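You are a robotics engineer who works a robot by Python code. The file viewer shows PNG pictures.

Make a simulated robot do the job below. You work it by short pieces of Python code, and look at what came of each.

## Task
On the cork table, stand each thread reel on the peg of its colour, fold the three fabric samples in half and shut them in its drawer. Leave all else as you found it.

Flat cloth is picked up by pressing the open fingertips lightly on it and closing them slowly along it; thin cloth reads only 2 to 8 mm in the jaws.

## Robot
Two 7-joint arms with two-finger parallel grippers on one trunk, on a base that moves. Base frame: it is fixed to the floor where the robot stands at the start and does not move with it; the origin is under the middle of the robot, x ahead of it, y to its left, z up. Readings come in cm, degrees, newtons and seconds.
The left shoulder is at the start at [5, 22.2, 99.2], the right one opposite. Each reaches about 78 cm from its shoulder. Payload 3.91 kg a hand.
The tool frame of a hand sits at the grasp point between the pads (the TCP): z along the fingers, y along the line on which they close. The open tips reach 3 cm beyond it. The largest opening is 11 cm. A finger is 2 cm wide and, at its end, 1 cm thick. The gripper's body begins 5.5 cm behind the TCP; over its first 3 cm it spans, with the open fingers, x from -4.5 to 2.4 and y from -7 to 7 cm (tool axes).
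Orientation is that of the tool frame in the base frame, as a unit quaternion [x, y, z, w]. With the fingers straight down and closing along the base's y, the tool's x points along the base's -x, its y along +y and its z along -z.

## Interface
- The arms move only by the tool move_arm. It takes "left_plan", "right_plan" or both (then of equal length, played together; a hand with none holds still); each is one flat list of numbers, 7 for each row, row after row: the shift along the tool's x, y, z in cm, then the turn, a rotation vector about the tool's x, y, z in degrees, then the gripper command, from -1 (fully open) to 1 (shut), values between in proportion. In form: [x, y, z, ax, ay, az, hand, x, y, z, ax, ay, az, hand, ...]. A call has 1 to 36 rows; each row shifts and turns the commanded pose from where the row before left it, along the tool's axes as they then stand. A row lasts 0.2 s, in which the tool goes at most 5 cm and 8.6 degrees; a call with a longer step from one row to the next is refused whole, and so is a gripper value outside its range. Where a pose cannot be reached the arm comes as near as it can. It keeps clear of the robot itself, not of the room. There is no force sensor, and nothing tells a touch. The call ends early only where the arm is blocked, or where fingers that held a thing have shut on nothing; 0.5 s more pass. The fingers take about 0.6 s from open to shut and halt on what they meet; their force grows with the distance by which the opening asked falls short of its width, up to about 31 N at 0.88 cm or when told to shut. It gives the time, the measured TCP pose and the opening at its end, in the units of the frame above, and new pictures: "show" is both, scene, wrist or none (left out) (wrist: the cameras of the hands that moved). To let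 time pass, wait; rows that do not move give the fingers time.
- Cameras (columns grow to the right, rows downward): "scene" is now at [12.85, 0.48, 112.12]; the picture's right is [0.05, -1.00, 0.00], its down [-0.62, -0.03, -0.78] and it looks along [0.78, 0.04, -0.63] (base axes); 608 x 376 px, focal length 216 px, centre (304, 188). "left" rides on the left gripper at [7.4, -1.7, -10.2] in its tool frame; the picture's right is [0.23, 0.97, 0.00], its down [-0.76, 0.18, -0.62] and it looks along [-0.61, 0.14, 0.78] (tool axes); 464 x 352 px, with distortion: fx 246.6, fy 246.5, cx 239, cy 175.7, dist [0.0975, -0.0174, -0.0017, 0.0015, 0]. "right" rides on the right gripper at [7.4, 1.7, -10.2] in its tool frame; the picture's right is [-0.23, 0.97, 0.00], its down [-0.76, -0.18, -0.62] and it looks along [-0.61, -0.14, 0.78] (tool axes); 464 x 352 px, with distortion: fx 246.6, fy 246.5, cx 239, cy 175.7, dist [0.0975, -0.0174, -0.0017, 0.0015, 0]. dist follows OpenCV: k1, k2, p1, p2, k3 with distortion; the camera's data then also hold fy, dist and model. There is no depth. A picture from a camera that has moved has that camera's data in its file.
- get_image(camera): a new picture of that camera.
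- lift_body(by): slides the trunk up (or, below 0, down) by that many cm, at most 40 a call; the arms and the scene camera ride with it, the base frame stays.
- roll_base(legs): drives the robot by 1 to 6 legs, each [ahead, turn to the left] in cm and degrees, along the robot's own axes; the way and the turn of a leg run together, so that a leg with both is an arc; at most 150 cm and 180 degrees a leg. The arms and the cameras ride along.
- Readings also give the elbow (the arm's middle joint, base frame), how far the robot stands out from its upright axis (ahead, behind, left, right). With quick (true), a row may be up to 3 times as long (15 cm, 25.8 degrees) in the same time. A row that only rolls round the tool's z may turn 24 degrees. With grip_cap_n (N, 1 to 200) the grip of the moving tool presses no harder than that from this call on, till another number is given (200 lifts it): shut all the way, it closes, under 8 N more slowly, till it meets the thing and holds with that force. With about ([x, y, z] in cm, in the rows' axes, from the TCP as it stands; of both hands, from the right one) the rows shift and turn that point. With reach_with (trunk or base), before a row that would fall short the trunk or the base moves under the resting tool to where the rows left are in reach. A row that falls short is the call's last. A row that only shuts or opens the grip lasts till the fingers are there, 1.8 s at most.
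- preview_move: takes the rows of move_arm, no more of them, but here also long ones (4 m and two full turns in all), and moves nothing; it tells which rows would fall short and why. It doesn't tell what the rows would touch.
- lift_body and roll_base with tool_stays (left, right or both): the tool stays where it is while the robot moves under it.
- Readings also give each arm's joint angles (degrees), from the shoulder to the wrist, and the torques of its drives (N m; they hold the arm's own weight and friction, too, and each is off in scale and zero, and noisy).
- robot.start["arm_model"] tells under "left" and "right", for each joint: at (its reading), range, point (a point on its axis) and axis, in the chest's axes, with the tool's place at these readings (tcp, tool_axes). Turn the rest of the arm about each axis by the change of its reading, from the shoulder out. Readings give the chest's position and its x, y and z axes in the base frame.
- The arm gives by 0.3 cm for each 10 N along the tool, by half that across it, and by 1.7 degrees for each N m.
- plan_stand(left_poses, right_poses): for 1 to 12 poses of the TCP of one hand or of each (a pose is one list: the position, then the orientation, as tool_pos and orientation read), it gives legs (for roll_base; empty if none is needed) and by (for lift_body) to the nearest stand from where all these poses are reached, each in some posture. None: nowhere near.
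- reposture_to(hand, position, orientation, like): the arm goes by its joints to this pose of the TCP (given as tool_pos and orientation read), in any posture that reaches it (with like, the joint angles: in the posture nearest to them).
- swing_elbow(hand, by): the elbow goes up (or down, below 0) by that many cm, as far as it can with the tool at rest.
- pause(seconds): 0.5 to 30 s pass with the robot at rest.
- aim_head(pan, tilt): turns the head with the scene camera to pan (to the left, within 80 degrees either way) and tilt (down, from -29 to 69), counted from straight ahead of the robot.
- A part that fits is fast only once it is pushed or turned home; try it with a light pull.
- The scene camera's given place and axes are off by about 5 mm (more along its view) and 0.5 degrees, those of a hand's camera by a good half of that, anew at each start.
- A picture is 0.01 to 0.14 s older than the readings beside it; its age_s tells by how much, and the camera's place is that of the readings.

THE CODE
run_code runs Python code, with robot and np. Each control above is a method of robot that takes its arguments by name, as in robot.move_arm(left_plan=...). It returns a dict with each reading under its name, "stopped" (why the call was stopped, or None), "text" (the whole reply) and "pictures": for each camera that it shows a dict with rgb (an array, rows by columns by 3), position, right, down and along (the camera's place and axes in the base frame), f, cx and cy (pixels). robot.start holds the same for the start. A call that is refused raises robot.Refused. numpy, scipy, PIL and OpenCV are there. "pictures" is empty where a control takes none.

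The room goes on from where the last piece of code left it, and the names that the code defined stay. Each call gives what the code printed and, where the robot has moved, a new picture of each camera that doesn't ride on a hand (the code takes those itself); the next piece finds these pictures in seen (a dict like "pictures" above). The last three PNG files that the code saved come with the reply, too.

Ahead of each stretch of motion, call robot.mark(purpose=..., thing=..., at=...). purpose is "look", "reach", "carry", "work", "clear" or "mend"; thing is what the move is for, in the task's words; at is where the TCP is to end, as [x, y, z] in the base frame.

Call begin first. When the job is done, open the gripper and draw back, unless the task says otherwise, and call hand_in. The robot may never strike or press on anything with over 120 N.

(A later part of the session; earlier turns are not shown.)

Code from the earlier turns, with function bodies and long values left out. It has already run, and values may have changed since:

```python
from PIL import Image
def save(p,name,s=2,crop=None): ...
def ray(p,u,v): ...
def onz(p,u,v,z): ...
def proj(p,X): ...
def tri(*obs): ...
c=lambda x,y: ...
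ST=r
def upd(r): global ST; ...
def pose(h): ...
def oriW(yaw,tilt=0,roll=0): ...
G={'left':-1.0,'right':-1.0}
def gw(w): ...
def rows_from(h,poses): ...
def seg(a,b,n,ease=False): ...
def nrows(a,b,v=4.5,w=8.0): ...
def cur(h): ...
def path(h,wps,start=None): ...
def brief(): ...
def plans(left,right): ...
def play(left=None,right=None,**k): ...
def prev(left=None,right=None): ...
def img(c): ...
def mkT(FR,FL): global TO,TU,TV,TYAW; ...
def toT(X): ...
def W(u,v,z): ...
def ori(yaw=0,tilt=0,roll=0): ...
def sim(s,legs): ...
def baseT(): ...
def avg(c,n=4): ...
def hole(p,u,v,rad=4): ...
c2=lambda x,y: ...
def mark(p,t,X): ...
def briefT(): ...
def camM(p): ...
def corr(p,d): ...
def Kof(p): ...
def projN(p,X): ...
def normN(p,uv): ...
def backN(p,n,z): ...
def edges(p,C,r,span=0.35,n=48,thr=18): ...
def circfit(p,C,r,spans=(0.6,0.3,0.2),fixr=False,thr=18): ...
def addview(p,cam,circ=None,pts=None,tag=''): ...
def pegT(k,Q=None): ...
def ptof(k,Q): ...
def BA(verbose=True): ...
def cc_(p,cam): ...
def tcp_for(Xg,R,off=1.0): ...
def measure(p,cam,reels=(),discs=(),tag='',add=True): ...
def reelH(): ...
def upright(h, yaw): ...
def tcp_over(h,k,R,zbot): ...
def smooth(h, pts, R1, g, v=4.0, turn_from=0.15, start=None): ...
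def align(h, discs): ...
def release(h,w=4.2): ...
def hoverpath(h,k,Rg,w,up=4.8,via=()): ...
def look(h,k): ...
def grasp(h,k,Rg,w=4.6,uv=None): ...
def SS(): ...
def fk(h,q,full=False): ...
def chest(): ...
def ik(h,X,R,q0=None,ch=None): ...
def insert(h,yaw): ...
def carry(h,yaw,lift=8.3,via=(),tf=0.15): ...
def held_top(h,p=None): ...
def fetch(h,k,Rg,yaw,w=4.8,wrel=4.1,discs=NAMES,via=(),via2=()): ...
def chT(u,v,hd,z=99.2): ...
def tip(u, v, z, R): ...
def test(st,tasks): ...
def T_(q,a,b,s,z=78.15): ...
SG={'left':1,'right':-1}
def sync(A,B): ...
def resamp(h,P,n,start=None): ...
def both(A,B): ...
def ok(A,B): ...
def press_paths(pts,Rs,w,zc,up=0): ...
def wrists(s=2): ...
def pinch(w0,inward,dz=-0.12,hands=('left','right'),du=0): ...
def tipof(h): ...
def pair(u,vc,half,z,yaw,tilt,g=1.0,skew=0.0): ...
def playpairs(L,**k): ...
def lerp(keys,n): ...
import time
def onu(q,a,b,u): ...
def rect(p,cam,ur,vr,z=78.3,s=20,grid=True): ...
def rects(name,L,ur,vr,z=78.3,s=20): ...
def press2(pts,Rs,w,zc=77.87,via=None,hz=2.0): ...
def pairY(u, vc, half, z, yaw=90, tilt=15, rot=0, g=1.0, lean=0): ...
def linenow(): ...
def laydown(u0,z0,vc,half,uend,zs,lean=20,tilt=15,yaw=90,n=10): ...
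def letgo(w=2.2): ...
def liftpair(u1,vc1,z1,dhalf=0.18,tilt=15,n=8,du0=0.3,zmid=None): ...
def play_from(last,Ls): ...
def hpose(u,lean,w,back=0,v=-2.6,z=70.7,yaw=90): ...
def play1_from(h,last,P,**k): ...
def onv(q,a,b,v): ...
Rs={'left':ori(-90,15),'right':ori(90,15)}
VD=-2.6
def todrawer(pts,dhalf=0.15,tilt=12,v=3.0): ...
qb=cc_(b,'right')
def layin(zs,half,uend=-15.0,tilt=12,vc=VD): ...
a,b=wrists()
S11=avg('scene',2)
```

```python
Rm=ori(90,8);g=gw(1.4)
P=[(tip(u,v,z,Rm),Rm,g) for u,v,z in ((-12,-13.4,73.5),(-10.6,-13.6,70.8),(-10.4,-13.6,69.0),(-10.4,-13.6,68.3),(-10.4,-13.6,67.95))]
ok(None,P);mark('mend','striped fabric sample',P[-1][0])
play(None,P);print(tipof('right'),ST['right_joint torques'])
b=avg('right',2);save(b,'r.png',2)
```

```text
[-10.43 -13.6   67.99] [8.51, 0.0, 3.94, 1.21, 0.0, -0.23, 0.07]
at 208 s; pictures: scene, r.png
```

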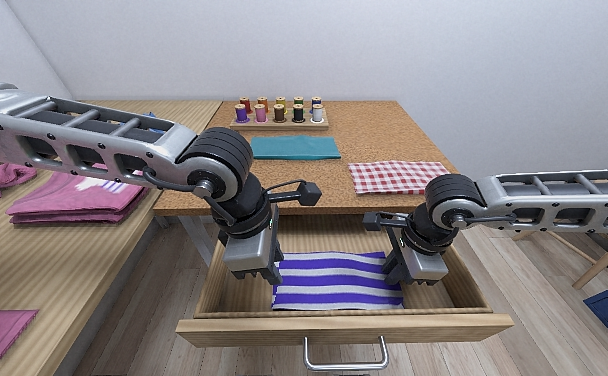

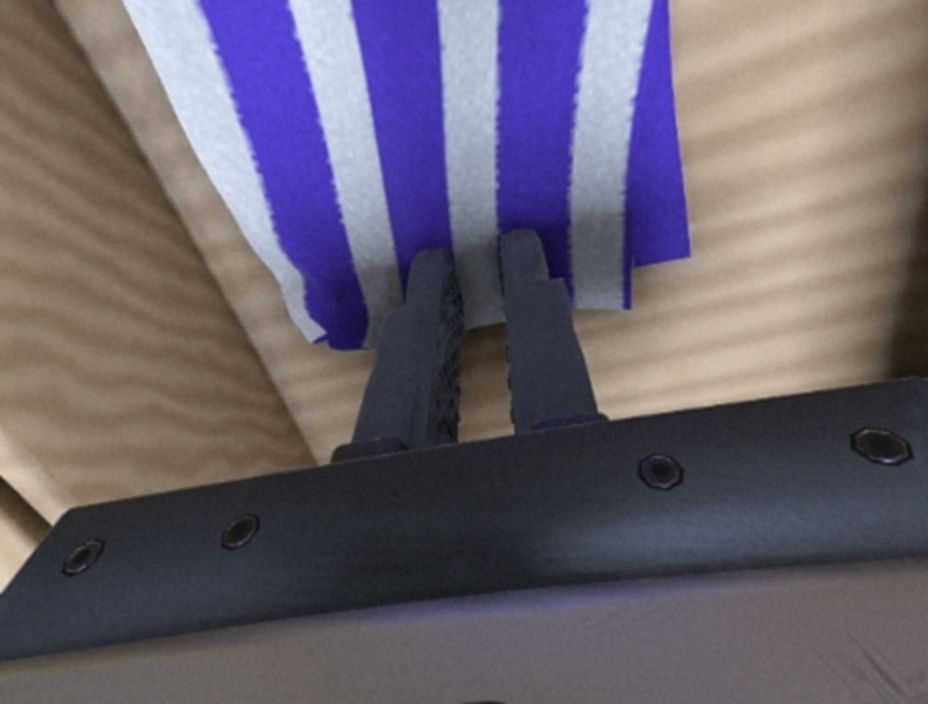

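```python
P2=[(tip(-10.4,-13.6,67.55,Rm),Rm,g)]
play1_from('right',P[-1],P2);print(tipof('right'),ST['right_joint torques'])
```

```text
[-10.43 -13.59  67.6 ] [8.06, -0.33, 3.59, 1.08, 0.05, -0.16, 0.03]
at 209 s; pictures: scene
```

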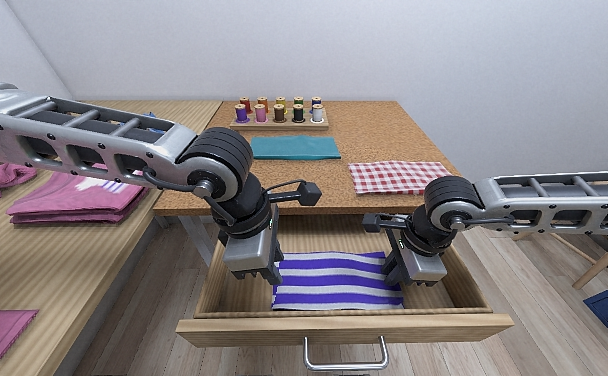

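```python
b2=avg('right',2);save(b2,'r.png',2);qb=cc_(b,'right');qs=cc_(S11,'scene')
X,e=tri((qb,691/2,257/2),(qs,220+983/6,200+311/6));print(toT(X),e)
# earlier wrist ray through the same corner
Tp,Rp_,_=pairY(-13,VD,10.62,76,lean=-2,tilt=12)['right'];o1=Tp+Rp_.apply([7.4,1.7,-10.2]);d1=W(-4.55,-14.65,68.2)-o1;d1/=np.linalg.norm(d1)
o2,d2=ray(qb,691/2,257/2);s=np.linalg.lstsq(np.c_[d1,-d2],o2-o1,rcond=None)[0];print(toT(o1+s[0]*d1),toT(o2+s[1]*d2))
# stripe period as a ruler: 3.57 cm
for z in (67,67.5,68): print(z,toT(onz(qb,628/2,200/2,z))[0]-toT(onz(qb,497/2,200/2,z))[0],toT(onz(qb,571/2,200/2,z))[0]-toT(onz(qb,444/2,200/2,z))[0])
```

```text
[ -4.39 -14.82  67.69] [0.04, 0.04]
[ -4.39 -14.8   67.63] [ -4.38 -14.8   67.64]
67 3.715841415268618 3.6591172204459
67.5 3.5919154506115456 3.5370830481925433
68 3.4679894859544786 3.4150488759391857
at 209 s; pictures: r.png
```

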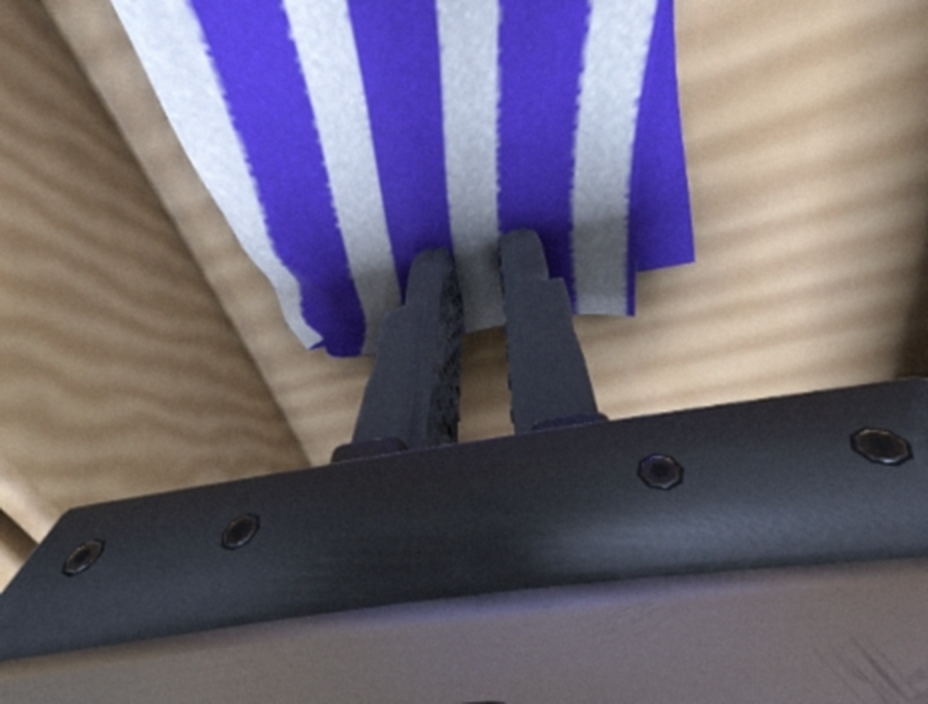

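```python
P3=[(tip(-10.4+1.75*f,-13.6+0.8*f,67.4,Rm),Rm,g) for f in (0,0.3,0.65,1,1)]
play1_from('right',P2[-1],P3);print(tipof('right'),ST['right_joint torques'])
b2=avg('right',2);save(b2,'r.png',2)
```

```text
[ -8.73 -12.78  67.6 ] [7.52, -0.75, 3.44, 0.21, -0.21, -0.25, 0.01]
at 210 s; pictures: scene, r.png
```

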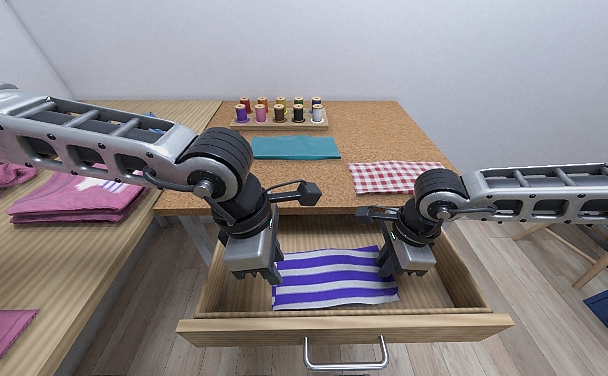

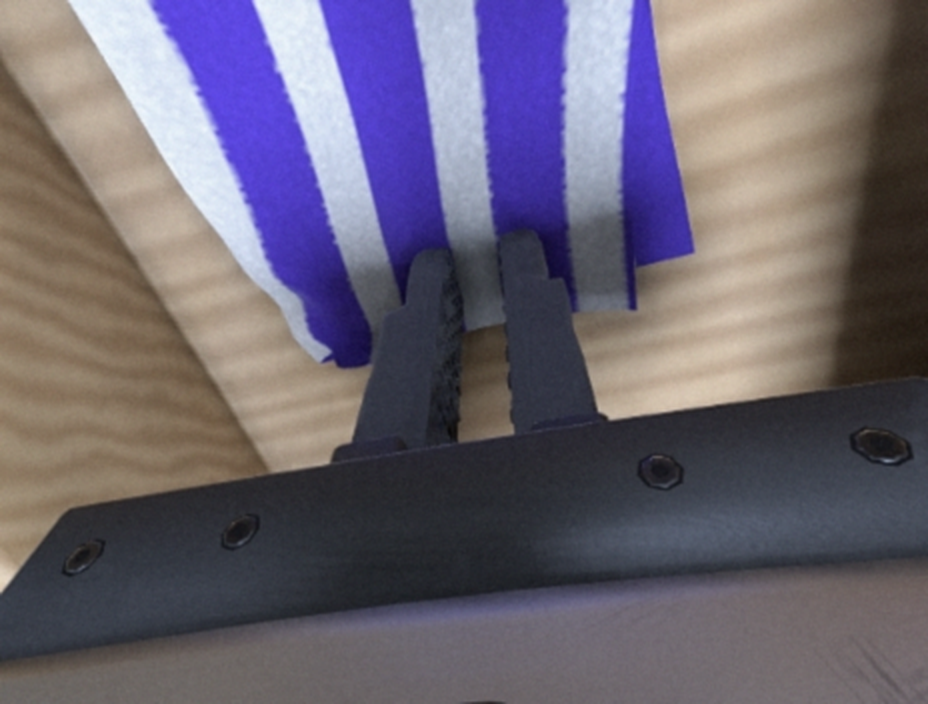

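```python
Rs={'left':ori(-90,15),'right':ori(90,15)}
PRr=[(tip(-8.65,-12.8,z,Rm),Rm,g) for z in (68.6,71,74.5)]
PRr+=smooth('right',[tip(-7.5,-15,82,Rs['right']),tip(-2,-26,85,Rs['right']),tip(3.5,-31.3,85,Rs['right'])],Rs['right'],gw(4.0),4.2,0,start=PRr[-1])
PLl=smooth('left',[tip(-11,7,82,Rs['left']),tip(-3,-3,85,Rs['left']),tip(3.3,-10.2,85,Rs['left'])],Rs['left'],gw(4.0),4.2,0)
PLl=[cur('left')]*2+resamp('left',PLl,len(PRr)-2)
print([round(float(x[0]@np.r_[TV,0]-y[0]@np.r_[TV,0]),1) for x,y in zip(PLl,PRr)])
ok(PLl,PRr)
def play2_from(lastL,lastR,A,B):
    kw={}
    for h,last,P in (('left',lastL,A),('right',lastR,B)):
        p,R=(last or cur(h))[:2];out=[]
        for q,Q,gg in P:
            out+=[float(v) for v in (*R.inv().apply(q-p),*(R.inv()*Q).as_rotvec(degrees=True),gg)];p,R=q,Q
        kw[h+'_plan']=out;G[h]=P[-1][2]
    return upd(robot.move_arm(**kw))
mark('reach','checked fabric sample',PLl[-1][0])
play2_from(None,P3[-1],PLl,PRr);briefT()
a,b=wrists();S12=avg('scene',3);save(S12,'s.png',6,(220,200,440,330))
rects('a.png',[(a,'left'),(b,'right')],(-3,18),(-36,-5),z=78.5,s=24)
```

```text
[21.8, 21.8, 21.5, 21.5, 20.7, 20.6, 21.3, 22.0, 22.5, 22.6, 22.7]
left [ 3.32 -9.55 87.99] tilt 14.7 yaw -90.5 yz 0.2 w 3.88 q [102.0, -5.2, -93.4, 62.1, -71.4, 78.2, -23.5] el [ -9.36  21.1  105.1 ]
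right [  3.59 -31.97  88.27] tilt 14.9 yaw 90.3 yz -0.3 w 4.06 q [107.1, 63.1, -100.0, 82.7, -68.9, 91.6, -70.5] el [-24.   -44.26 103.3 ]
base [-43.24   3.83  -0.3 ] chest z 99.11 t 213.5
at 214 s; pictures: scene, w.png, s.png, a.png
```

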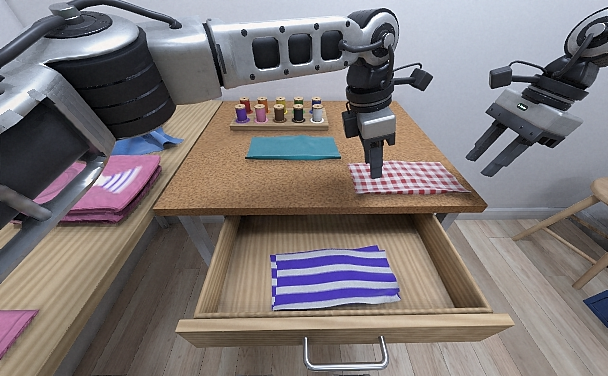

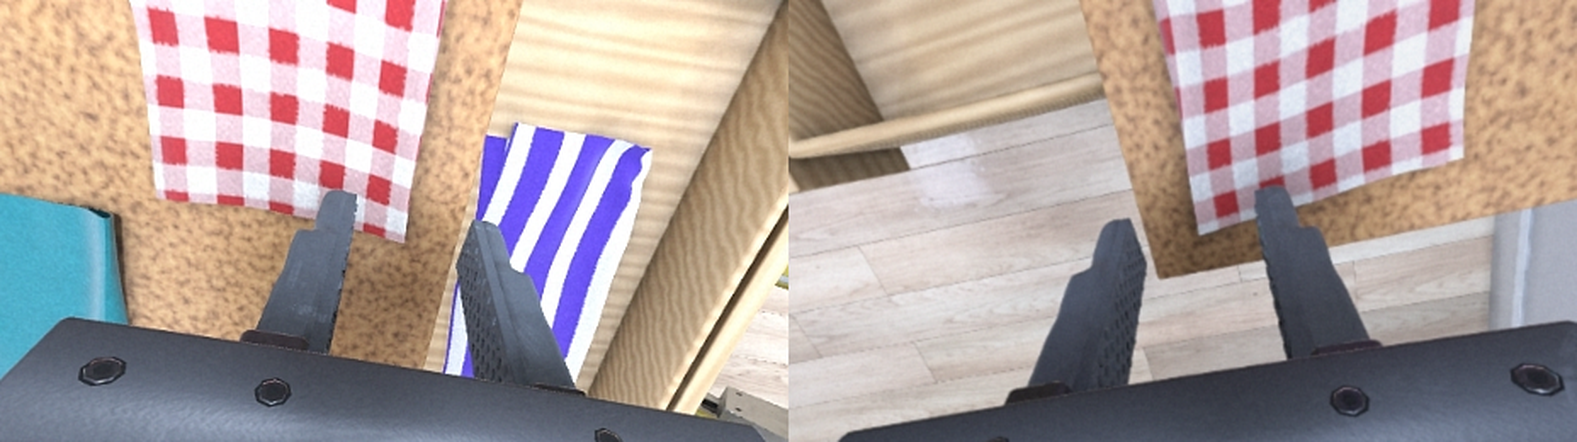

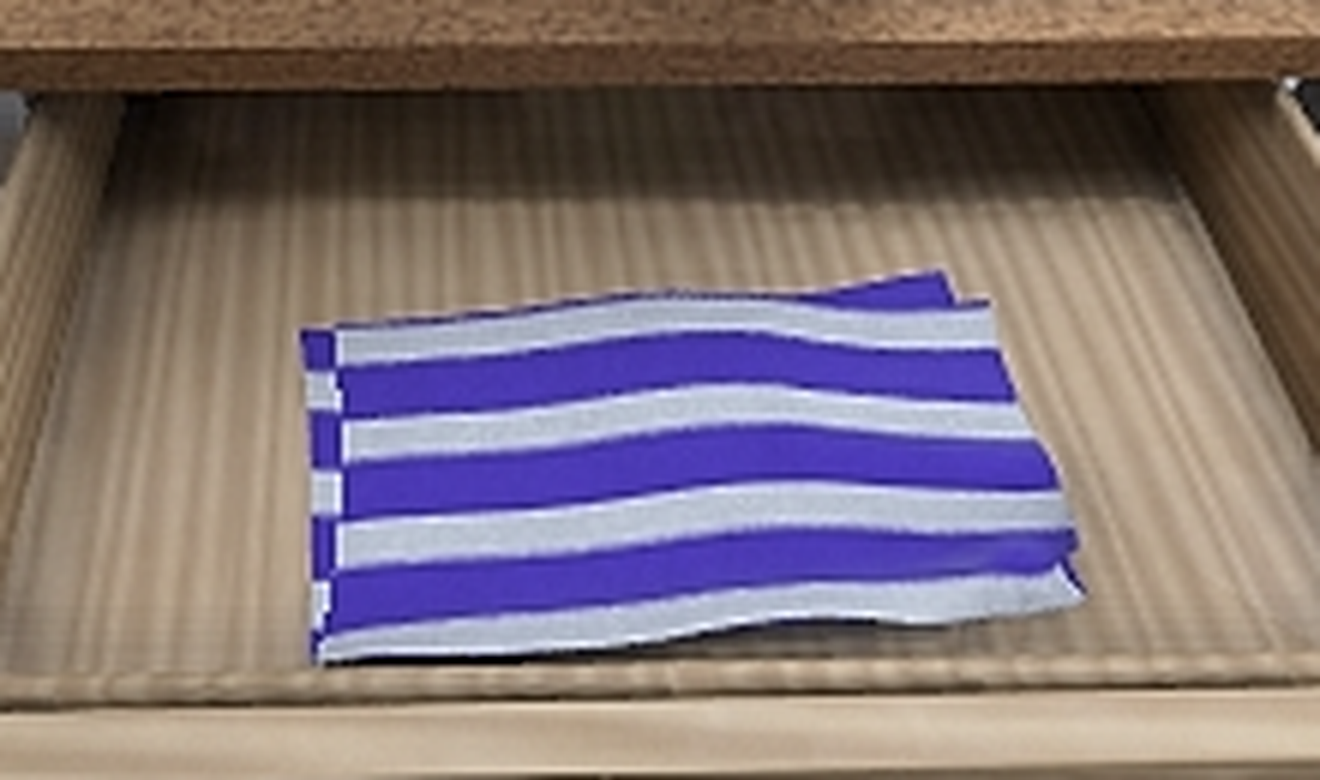

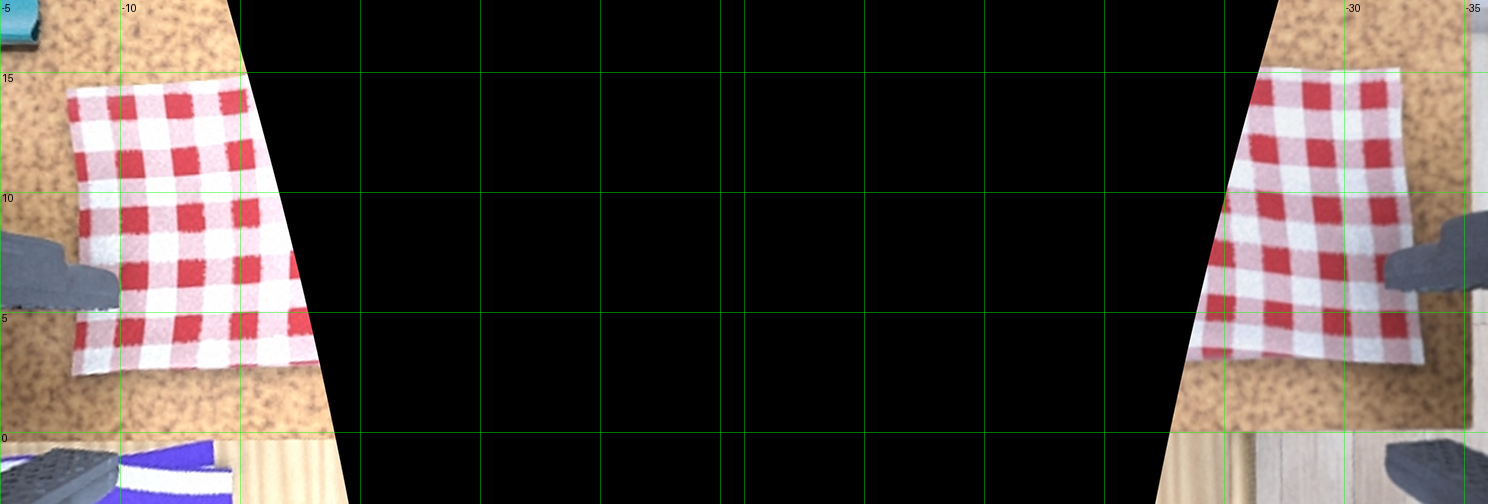

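```python
def foldpinch(w0):
    ws=list(np.linspace(w0,1.3,7)[1:])+[0.25,0.25,0.25];PP={}
    for h in SG:
        p,R=pose(h);P=[]
        seq=[w0]+ws
        for i,w in enumerate(seq):
            wl=seq[min(i+1,len(seq)-1)];wl=0.15*w+0.85*wl
            P.append((p+np.r_[(w0-wl)/2*TU,0],R,gw(w) if w>1 else 1.0))
        PP[h]=P
    play(PP['left'],PP['right'],grip_cap_n=25)
    for h in SG: print(h,'w',ST[h+'_grip_width'],'off',toT(pose(h)[0])-toT(PP[h][-1][0]))
TT=press2({'left':(3.05,-10.0),'right':(3.4,-31.25)},Rs,3.9,zc=78.02)
a0,b0=wrists();Image.open('w.png').save('w0.png')
mark('carry','checked fabric sample',tip(-14.7,8,69,Rs['left']))
print(ST['left_grip_width'],ST['right_grip_width'])
foldpinch(3.9)
a,b=wrists()
```

```text
left off [-0.01  0.02  0.17] tip [ 3.05 -9.99 78.19]
right off [0.01 0.05 0.19] tip [  3.43 -31.21  78.21]
3.88 4.06
left w 0.18 off [-0.07 -0.09  0.03]
right w 0.19 off [-0.06  0.04  0.  ]
at 218 s; pictures: scene, w0.png, w.png
```

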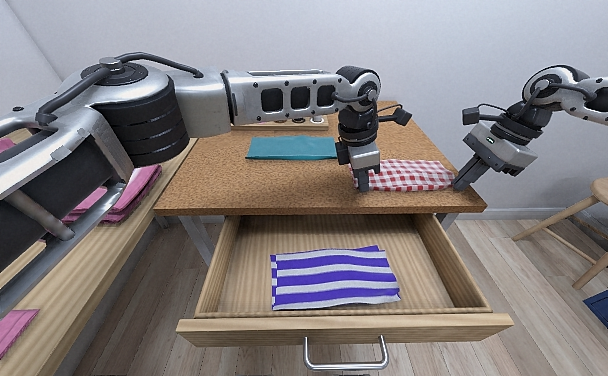

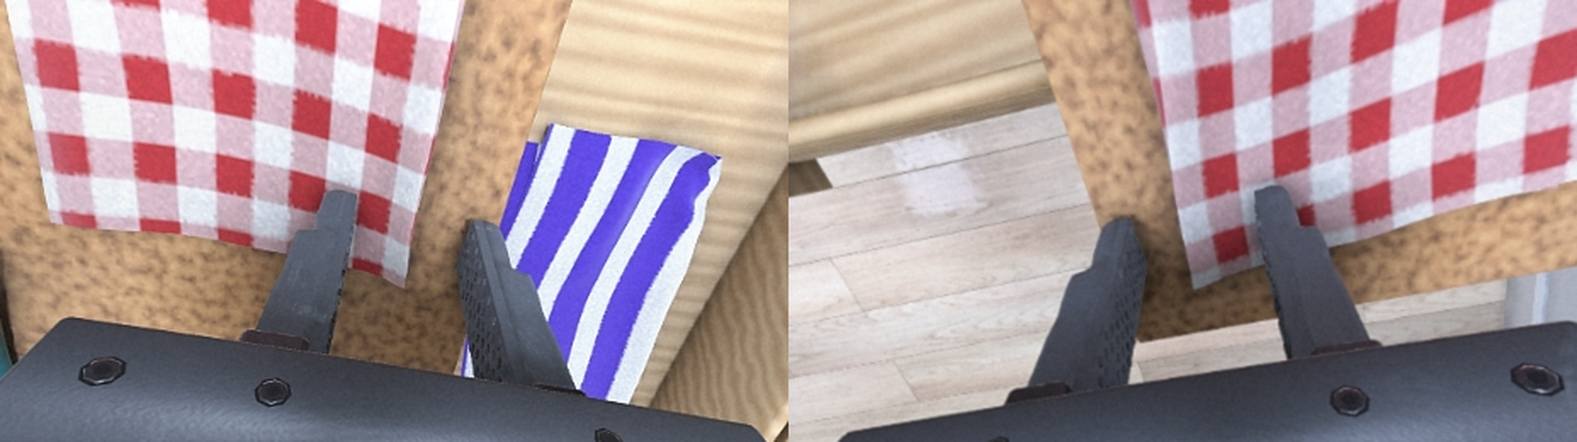

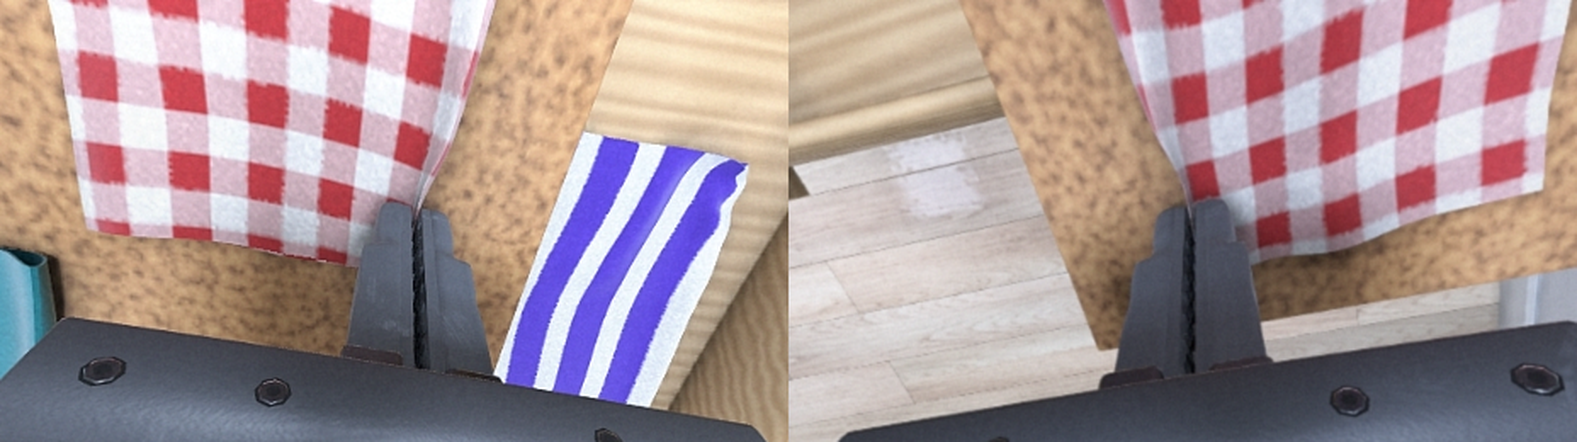

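```python
half=todrawer([(4.8,-20.5,86),(3,-16,90.8),(-2.8,VD+0.3,90.2)],dhalf=0.08)
a,b=wrists();S10=avg('scene',2);save(S10,'s.png',6,(220,110,440,330));print(half)
```

```text
[-2.72  8.33 90.02] [ -2.75 -13.    90.06] 0.18 0.19
10.627511470700643
at 222 s; pictures: scene, w.png, s.png
```

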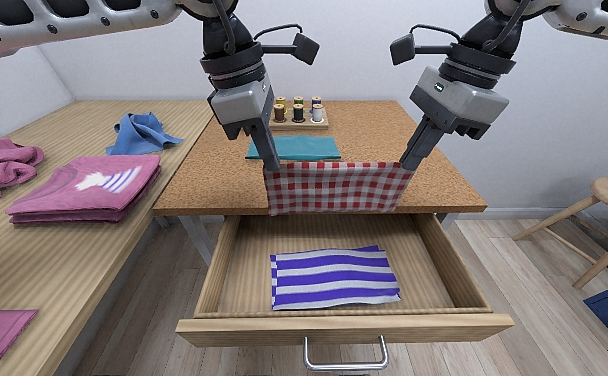

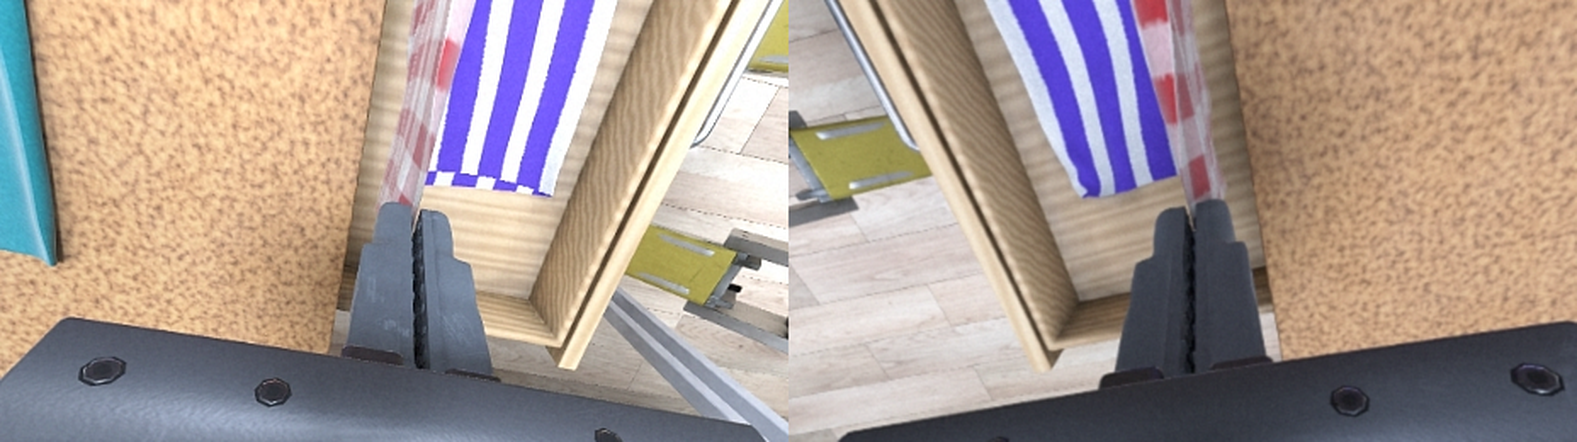

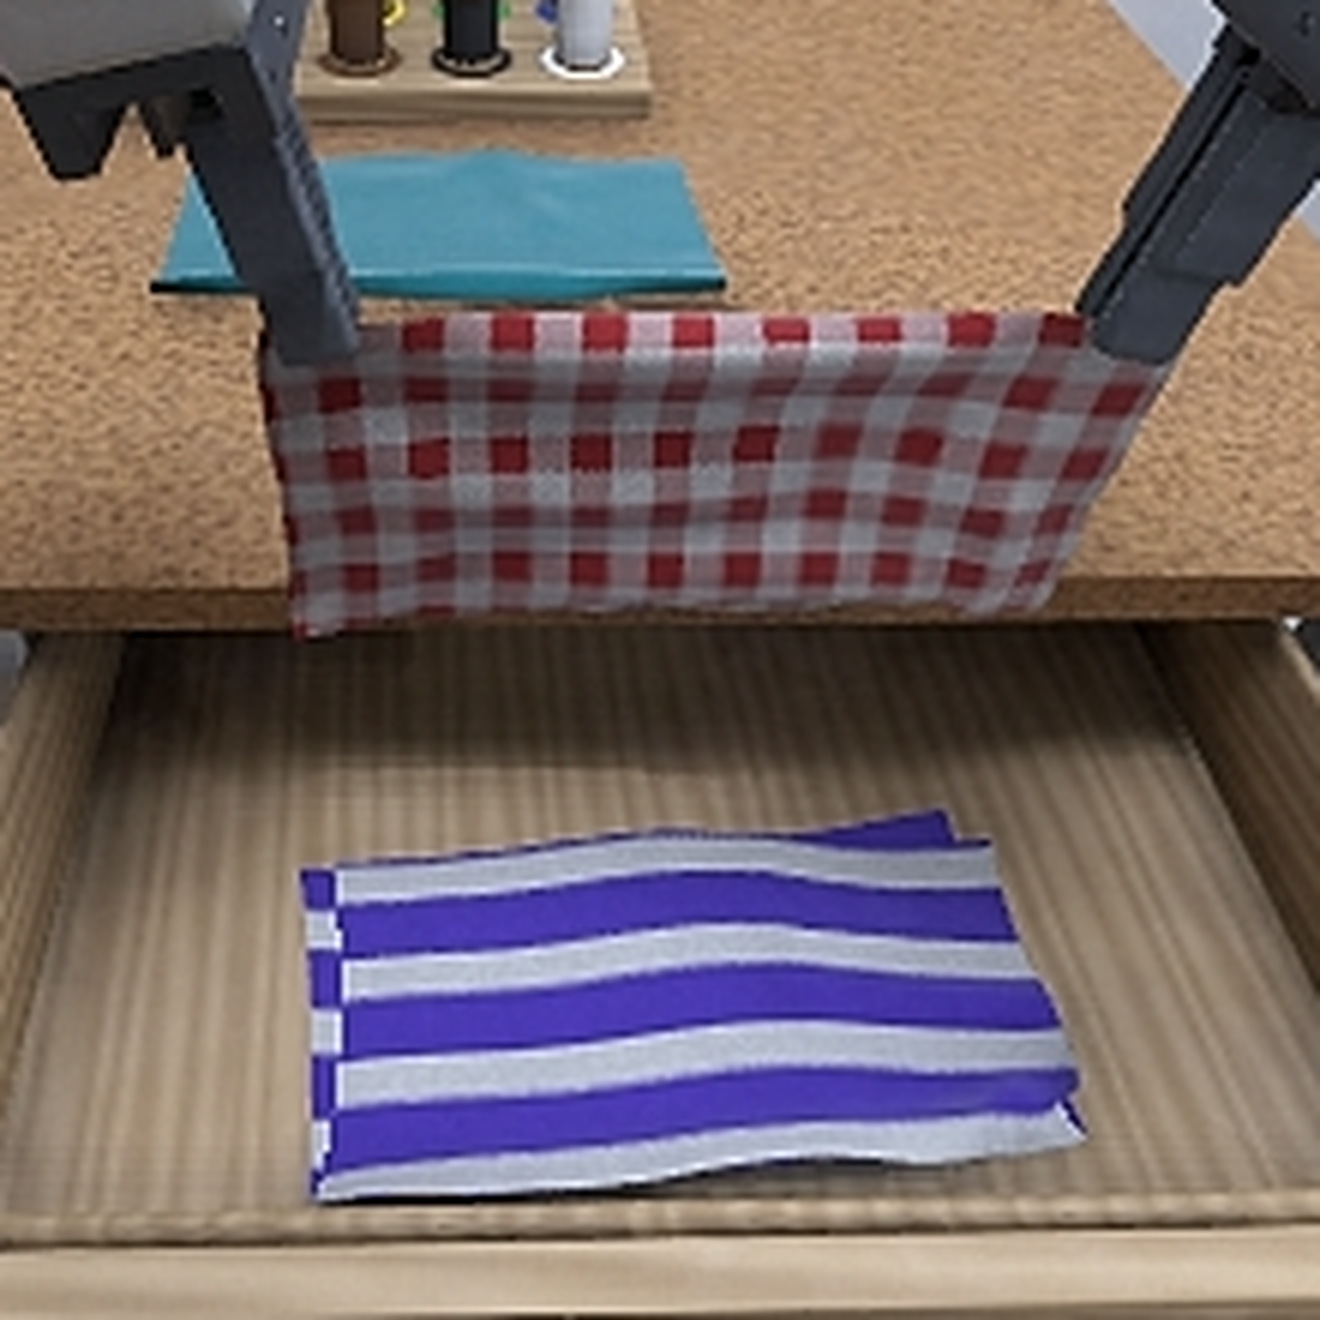

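```python
VC2=VD+0.3
layin(68.5,10.6,uend=-14.6,vc=VC2)
a,b=wrists();Image.open('w.png').save('w0.png')
mark('clear','checked fabric sample',tip(-13,8,76,Rs['left']))
letgo(2.0)
L=[pairY(u,VC2,10.6,z,lean=l,tilt=12,g=gw(w)) for u,z,l,w in ((-14.6,71.2,1,2.0),(-14.2,73.6,-1,2.3),(-13,76.8,-2,3.0))]
PP={}
for h,v in (('left',16.7),('right',-4.6)):
    P=[x[h] for x in L];PP[h]=P+smooth(h,[tip(-9,VC2+SG[h]*10.6+1,83,Rs[h]),tip(0,VC2+SG[h]*10.6+3.5,85,Rs[h]),tip(16.6,v,85,Rs[h])],Rs[h],gw(3.9),4.3,0,start=P[-1])
A,B=sync(PP['left'],PP['right']);ok(A,B)
mark('reach','teal fabric sample',A[-1][0])
play(A,B);briefT()
a,b=wrists();S13=avg('scene',3);save(S13,'s.png',6,(220,200,440,330))
rects('a.png',[(a,'left'),(b,'right')],(12,33),(-10,22),z=78.6,s=24)
```

```text
[-14.56   8.45  69.43] [-14.52 -12.87  69.49] 0.18 0.19
left [-14.71   9.07  72.55] tilt 12.2 yaw -90.1 yz -2.8 w 0.18 q [92.1, 33.1, -110.8, 132.6, -107.9, 63.3, 12.8] el [-12.25  40.52  99.2 ]
right [-14.67 -13.49  72.61] tilt 12.2 yaw 89.7 yz 2.9 w 0.19 q [94.4, 62.0, -115.2, 139.1, -105.5, 62.5, -11.5] el [-23.12 -44.04  99.3 ]
base [-43.24   3.83  -0.3 ] chest z 98.98 t 225.3
left [16.68 17.41 88.07] tilt 14.7 yaw -90.2 yz 0.4 w 3.89 q [98.7, 18.5, -92.7, 44.7, -70.9, 89.6, -62.8] el [ -9.64  33.27 103.3 ]
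right [16.64 -5.38 88.  ] tilt 15.1 yaw 90.1 yz -0.3 w 3.91 q [100.0, 11.1, -97.1, 40.6, -66.3, 87.0, -61.1] el [ -9.31 -22.44 103.9 ]
base [-43.2    3.81  -0.4 ] chest z 99.05 t 229.0
at 229 s; pictures: scene, w.png, s.png, a.png
```

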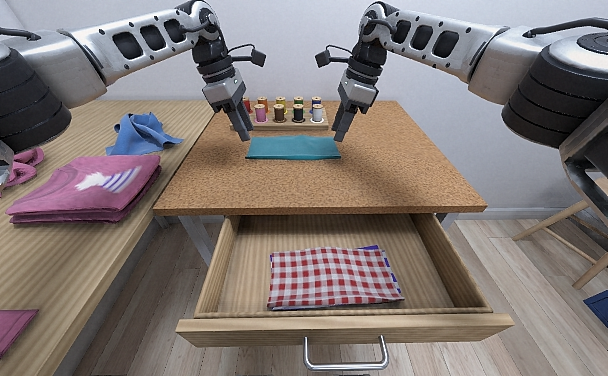

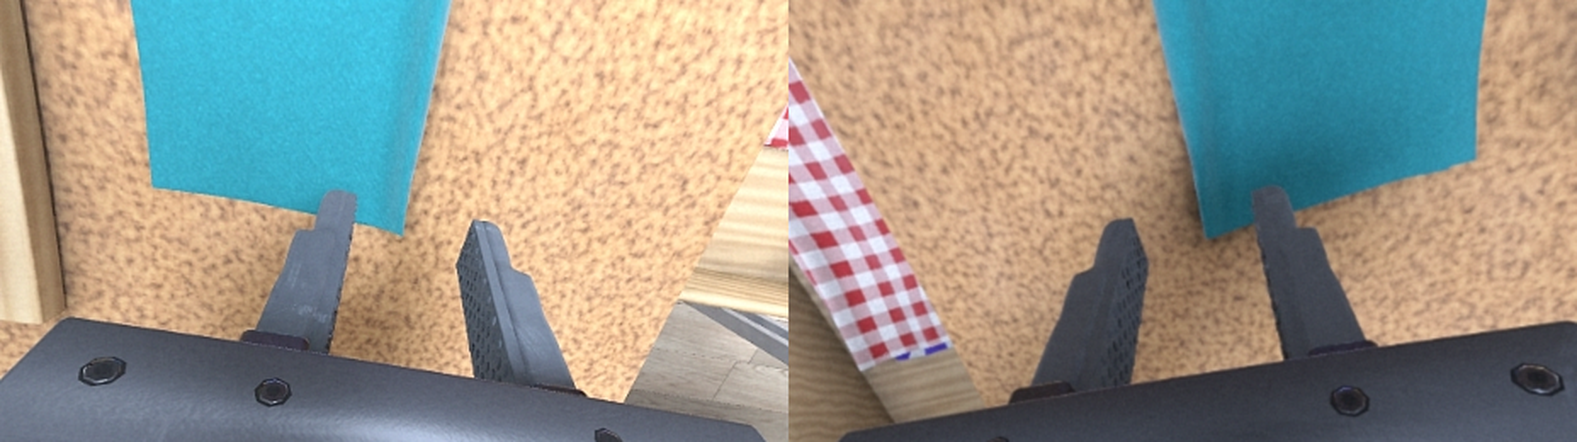

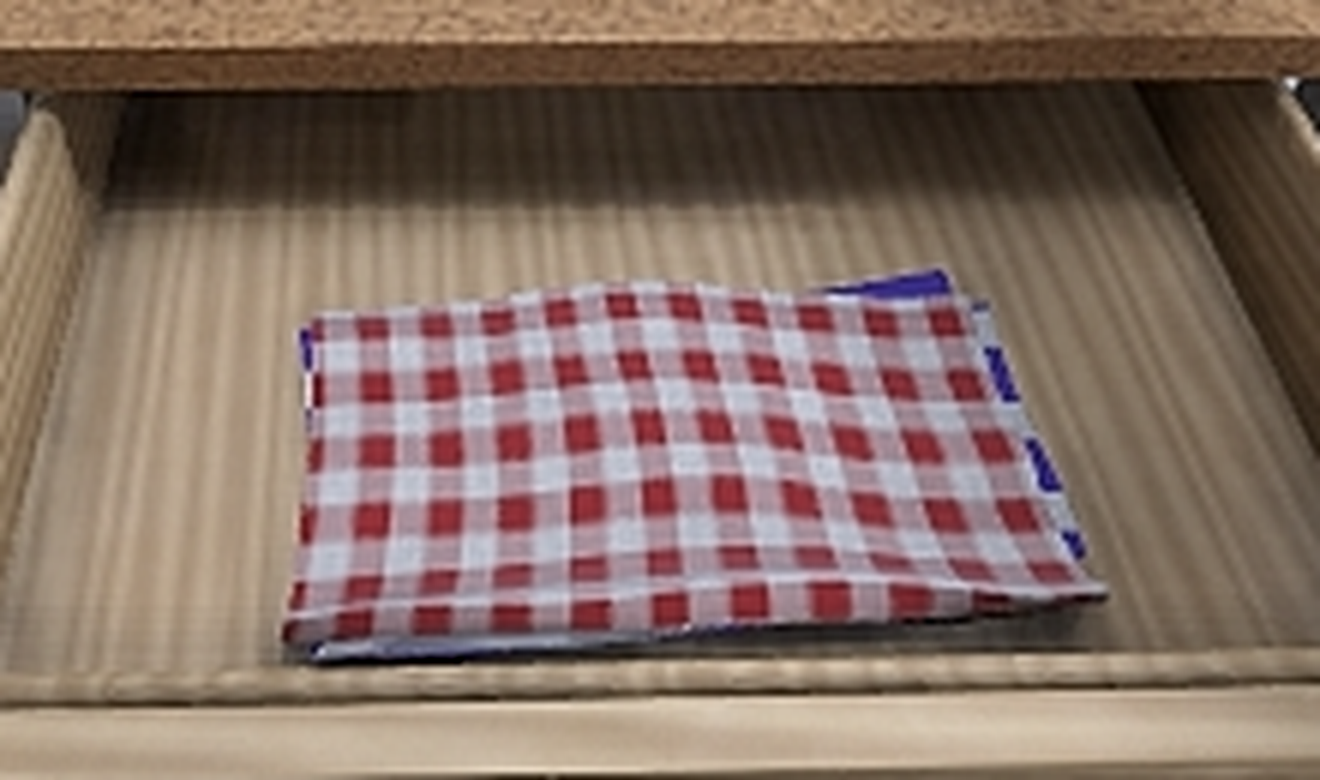

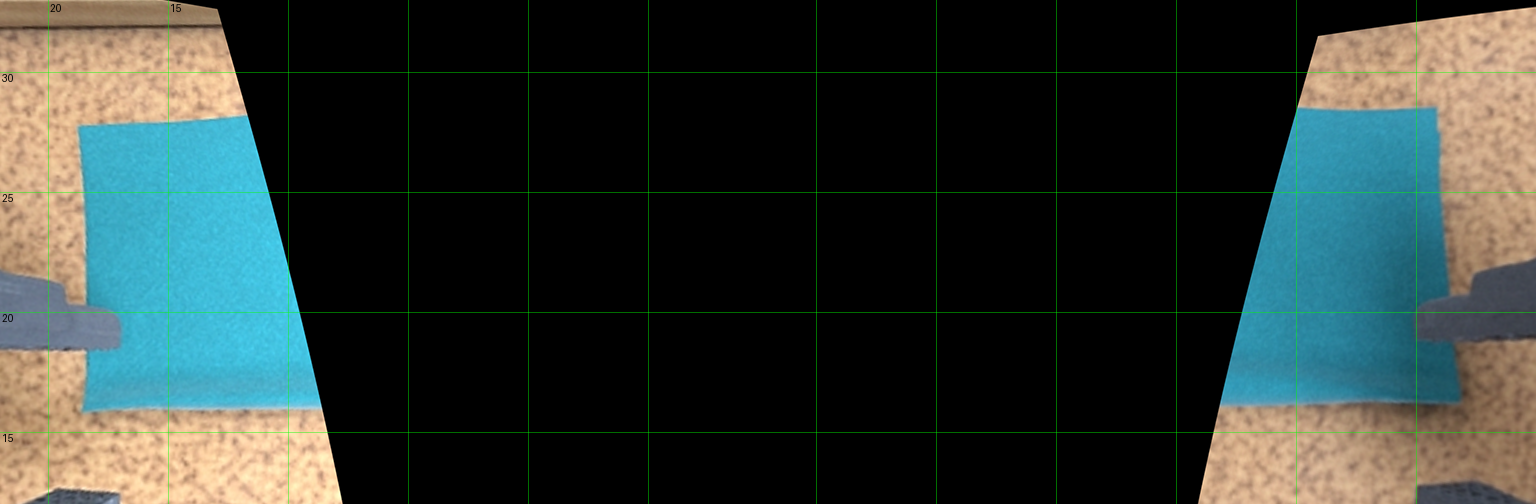

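```python
TT=press2({'left':(16.5,16.6),'right':(16.7,-4.65)},Rs,3.9,zc=78.02)
mark('carry','teal fabric sample',tip(-14.5,8,70,Rs['left']))
foldpinch(3.9)
a,b=wrists();Image.open('w.png').save('w0.png')
assert min(ST['left_grip_width'],ST['right_grip_width'])>0.12
half=todrawer([(18,6,86),(14,4.5,91.2),(-2.8,VC2,91.0)],dhalf=0.08)
a,b=wrists();S10=avg('scene',2);save(S10,'s.png',6,(220,110,440,330));print(half)
```

```text
left off [ 0.07 -0.02  0.16] tip [16.59 16.58 78.18]
right off [ 0.01 -0.04  0.19] tip [16.74 -4.68 78.21]
left w 0.32 off [-0.05 -0.02  0.03]
right w 0.18 off [-0.04  0.09  0.16]
[-2.75  8.39 90.87] [ -2.72 -12.98  90.66] 0.18 0.18
10.660362456659364
at 238 s; pictures: scene, w0.png, w.png, s.png
```

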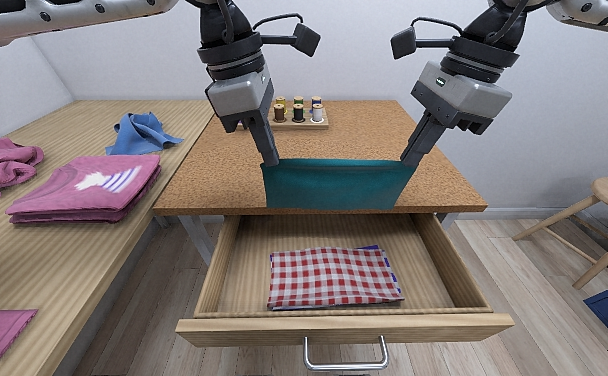

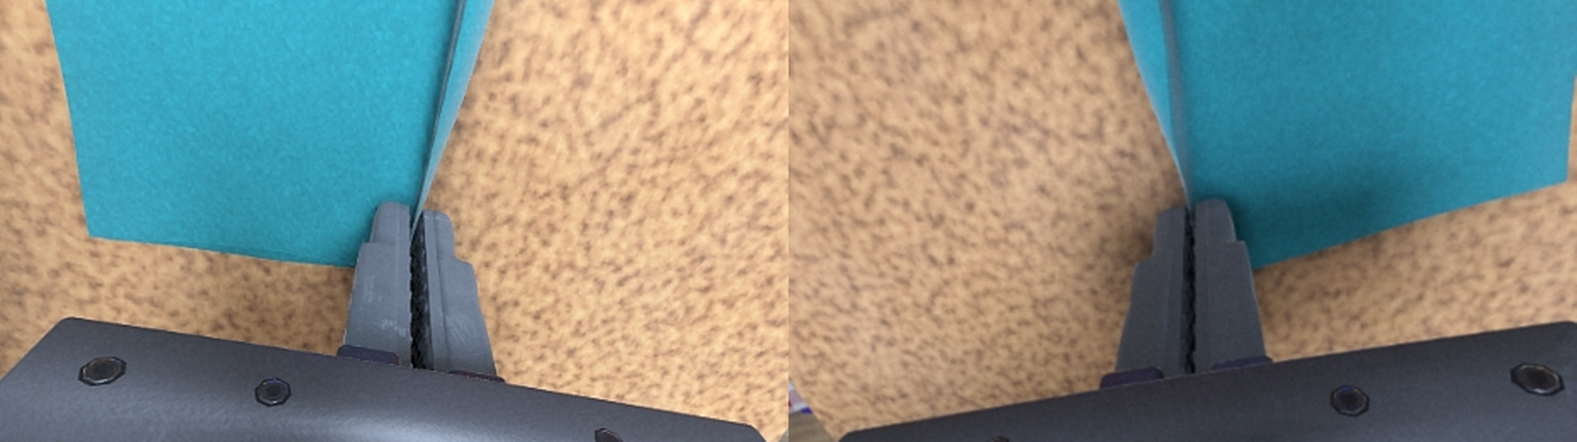

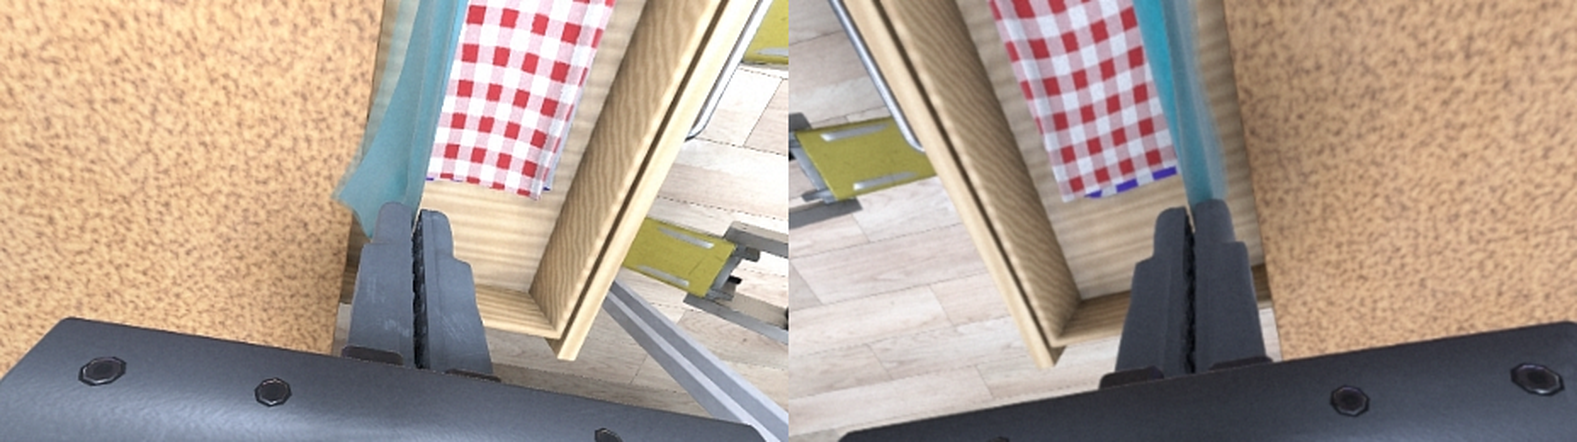

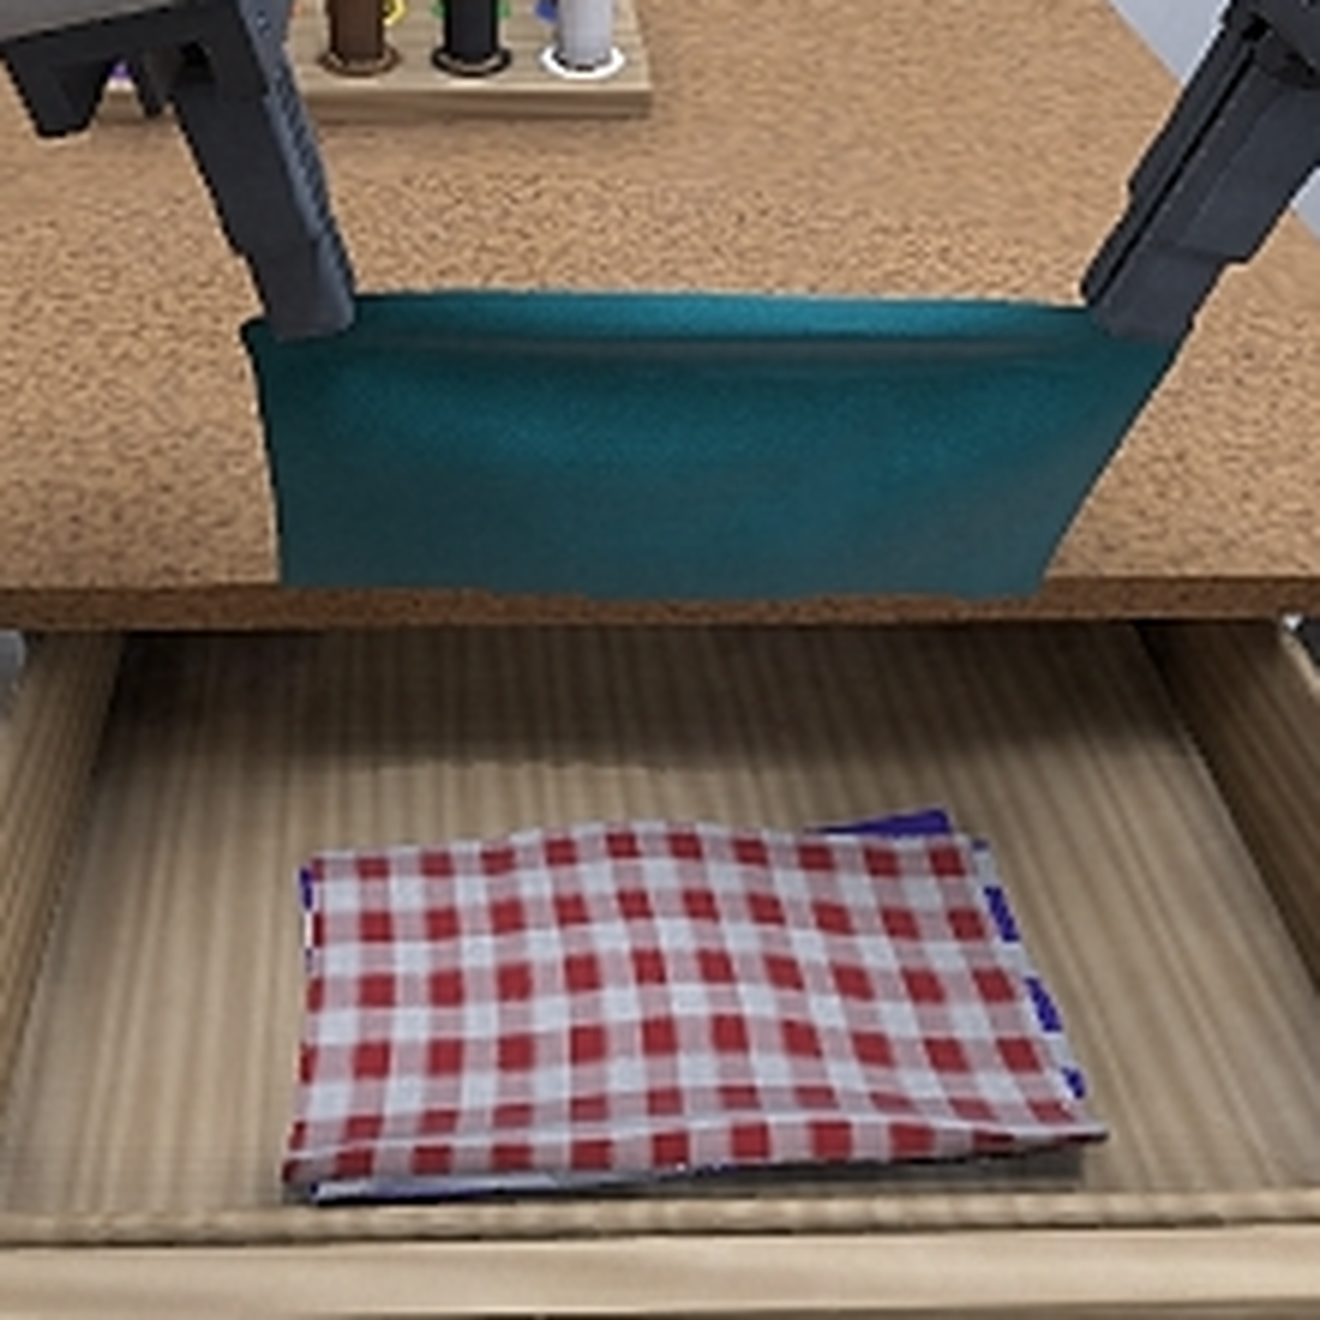

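```python
layin(69.3,10.58,uend=-14.7,vc=VC2)
a,b=wrists();Image.open('w.png').save('w0.png')
mark('clear','teal fabric sample',tip(-14,8,78,Rs['left']))
letgo(2.0)
playpairs([pairY(u,VC2,10.6,z,lean=l,tilt=12,g=gw(w)) for u,z,l,w in ((-14.7,72,1,2.0),(-14.6,74.4,-2,2.3),(-14.4,77.5,-5,2.6))])
a,b=wrists();S14=avg('scene',3);save(S14,'s.png',6,(220,200,440,330))
rects('a.png',[(a,'left'),(b,'right')],(-20,0),(-18,13),z=69.0,s=24)
```

```text
[-14.74   8.28  70.32] [-14.63 -12.87  70.31] 0.18 0.18
left [-14.87   8.91  73.44] tilt 12.4 yaw -89.8 yz -2.6 w 0.18 q [93.4, 33.1, -109.7, 133.3, -105.9, 63.9, 13.2] el [-12.21  40.43  99.7 ]
right [-14.8  -13.49  73.43] tilt 12.4 yaw 89.8 yz 3.3 w 0.18 q [96.5, 62.8, -115.4, 140.3, -104.4, 62.8, -11.6] el [-23.46 -44.28  99.7 ]
base [-43.19   3.81  -0.4 ] chest z 98.87 t 240.9
at 243 s; pictures: scene, w.png, s.png, a.png
```

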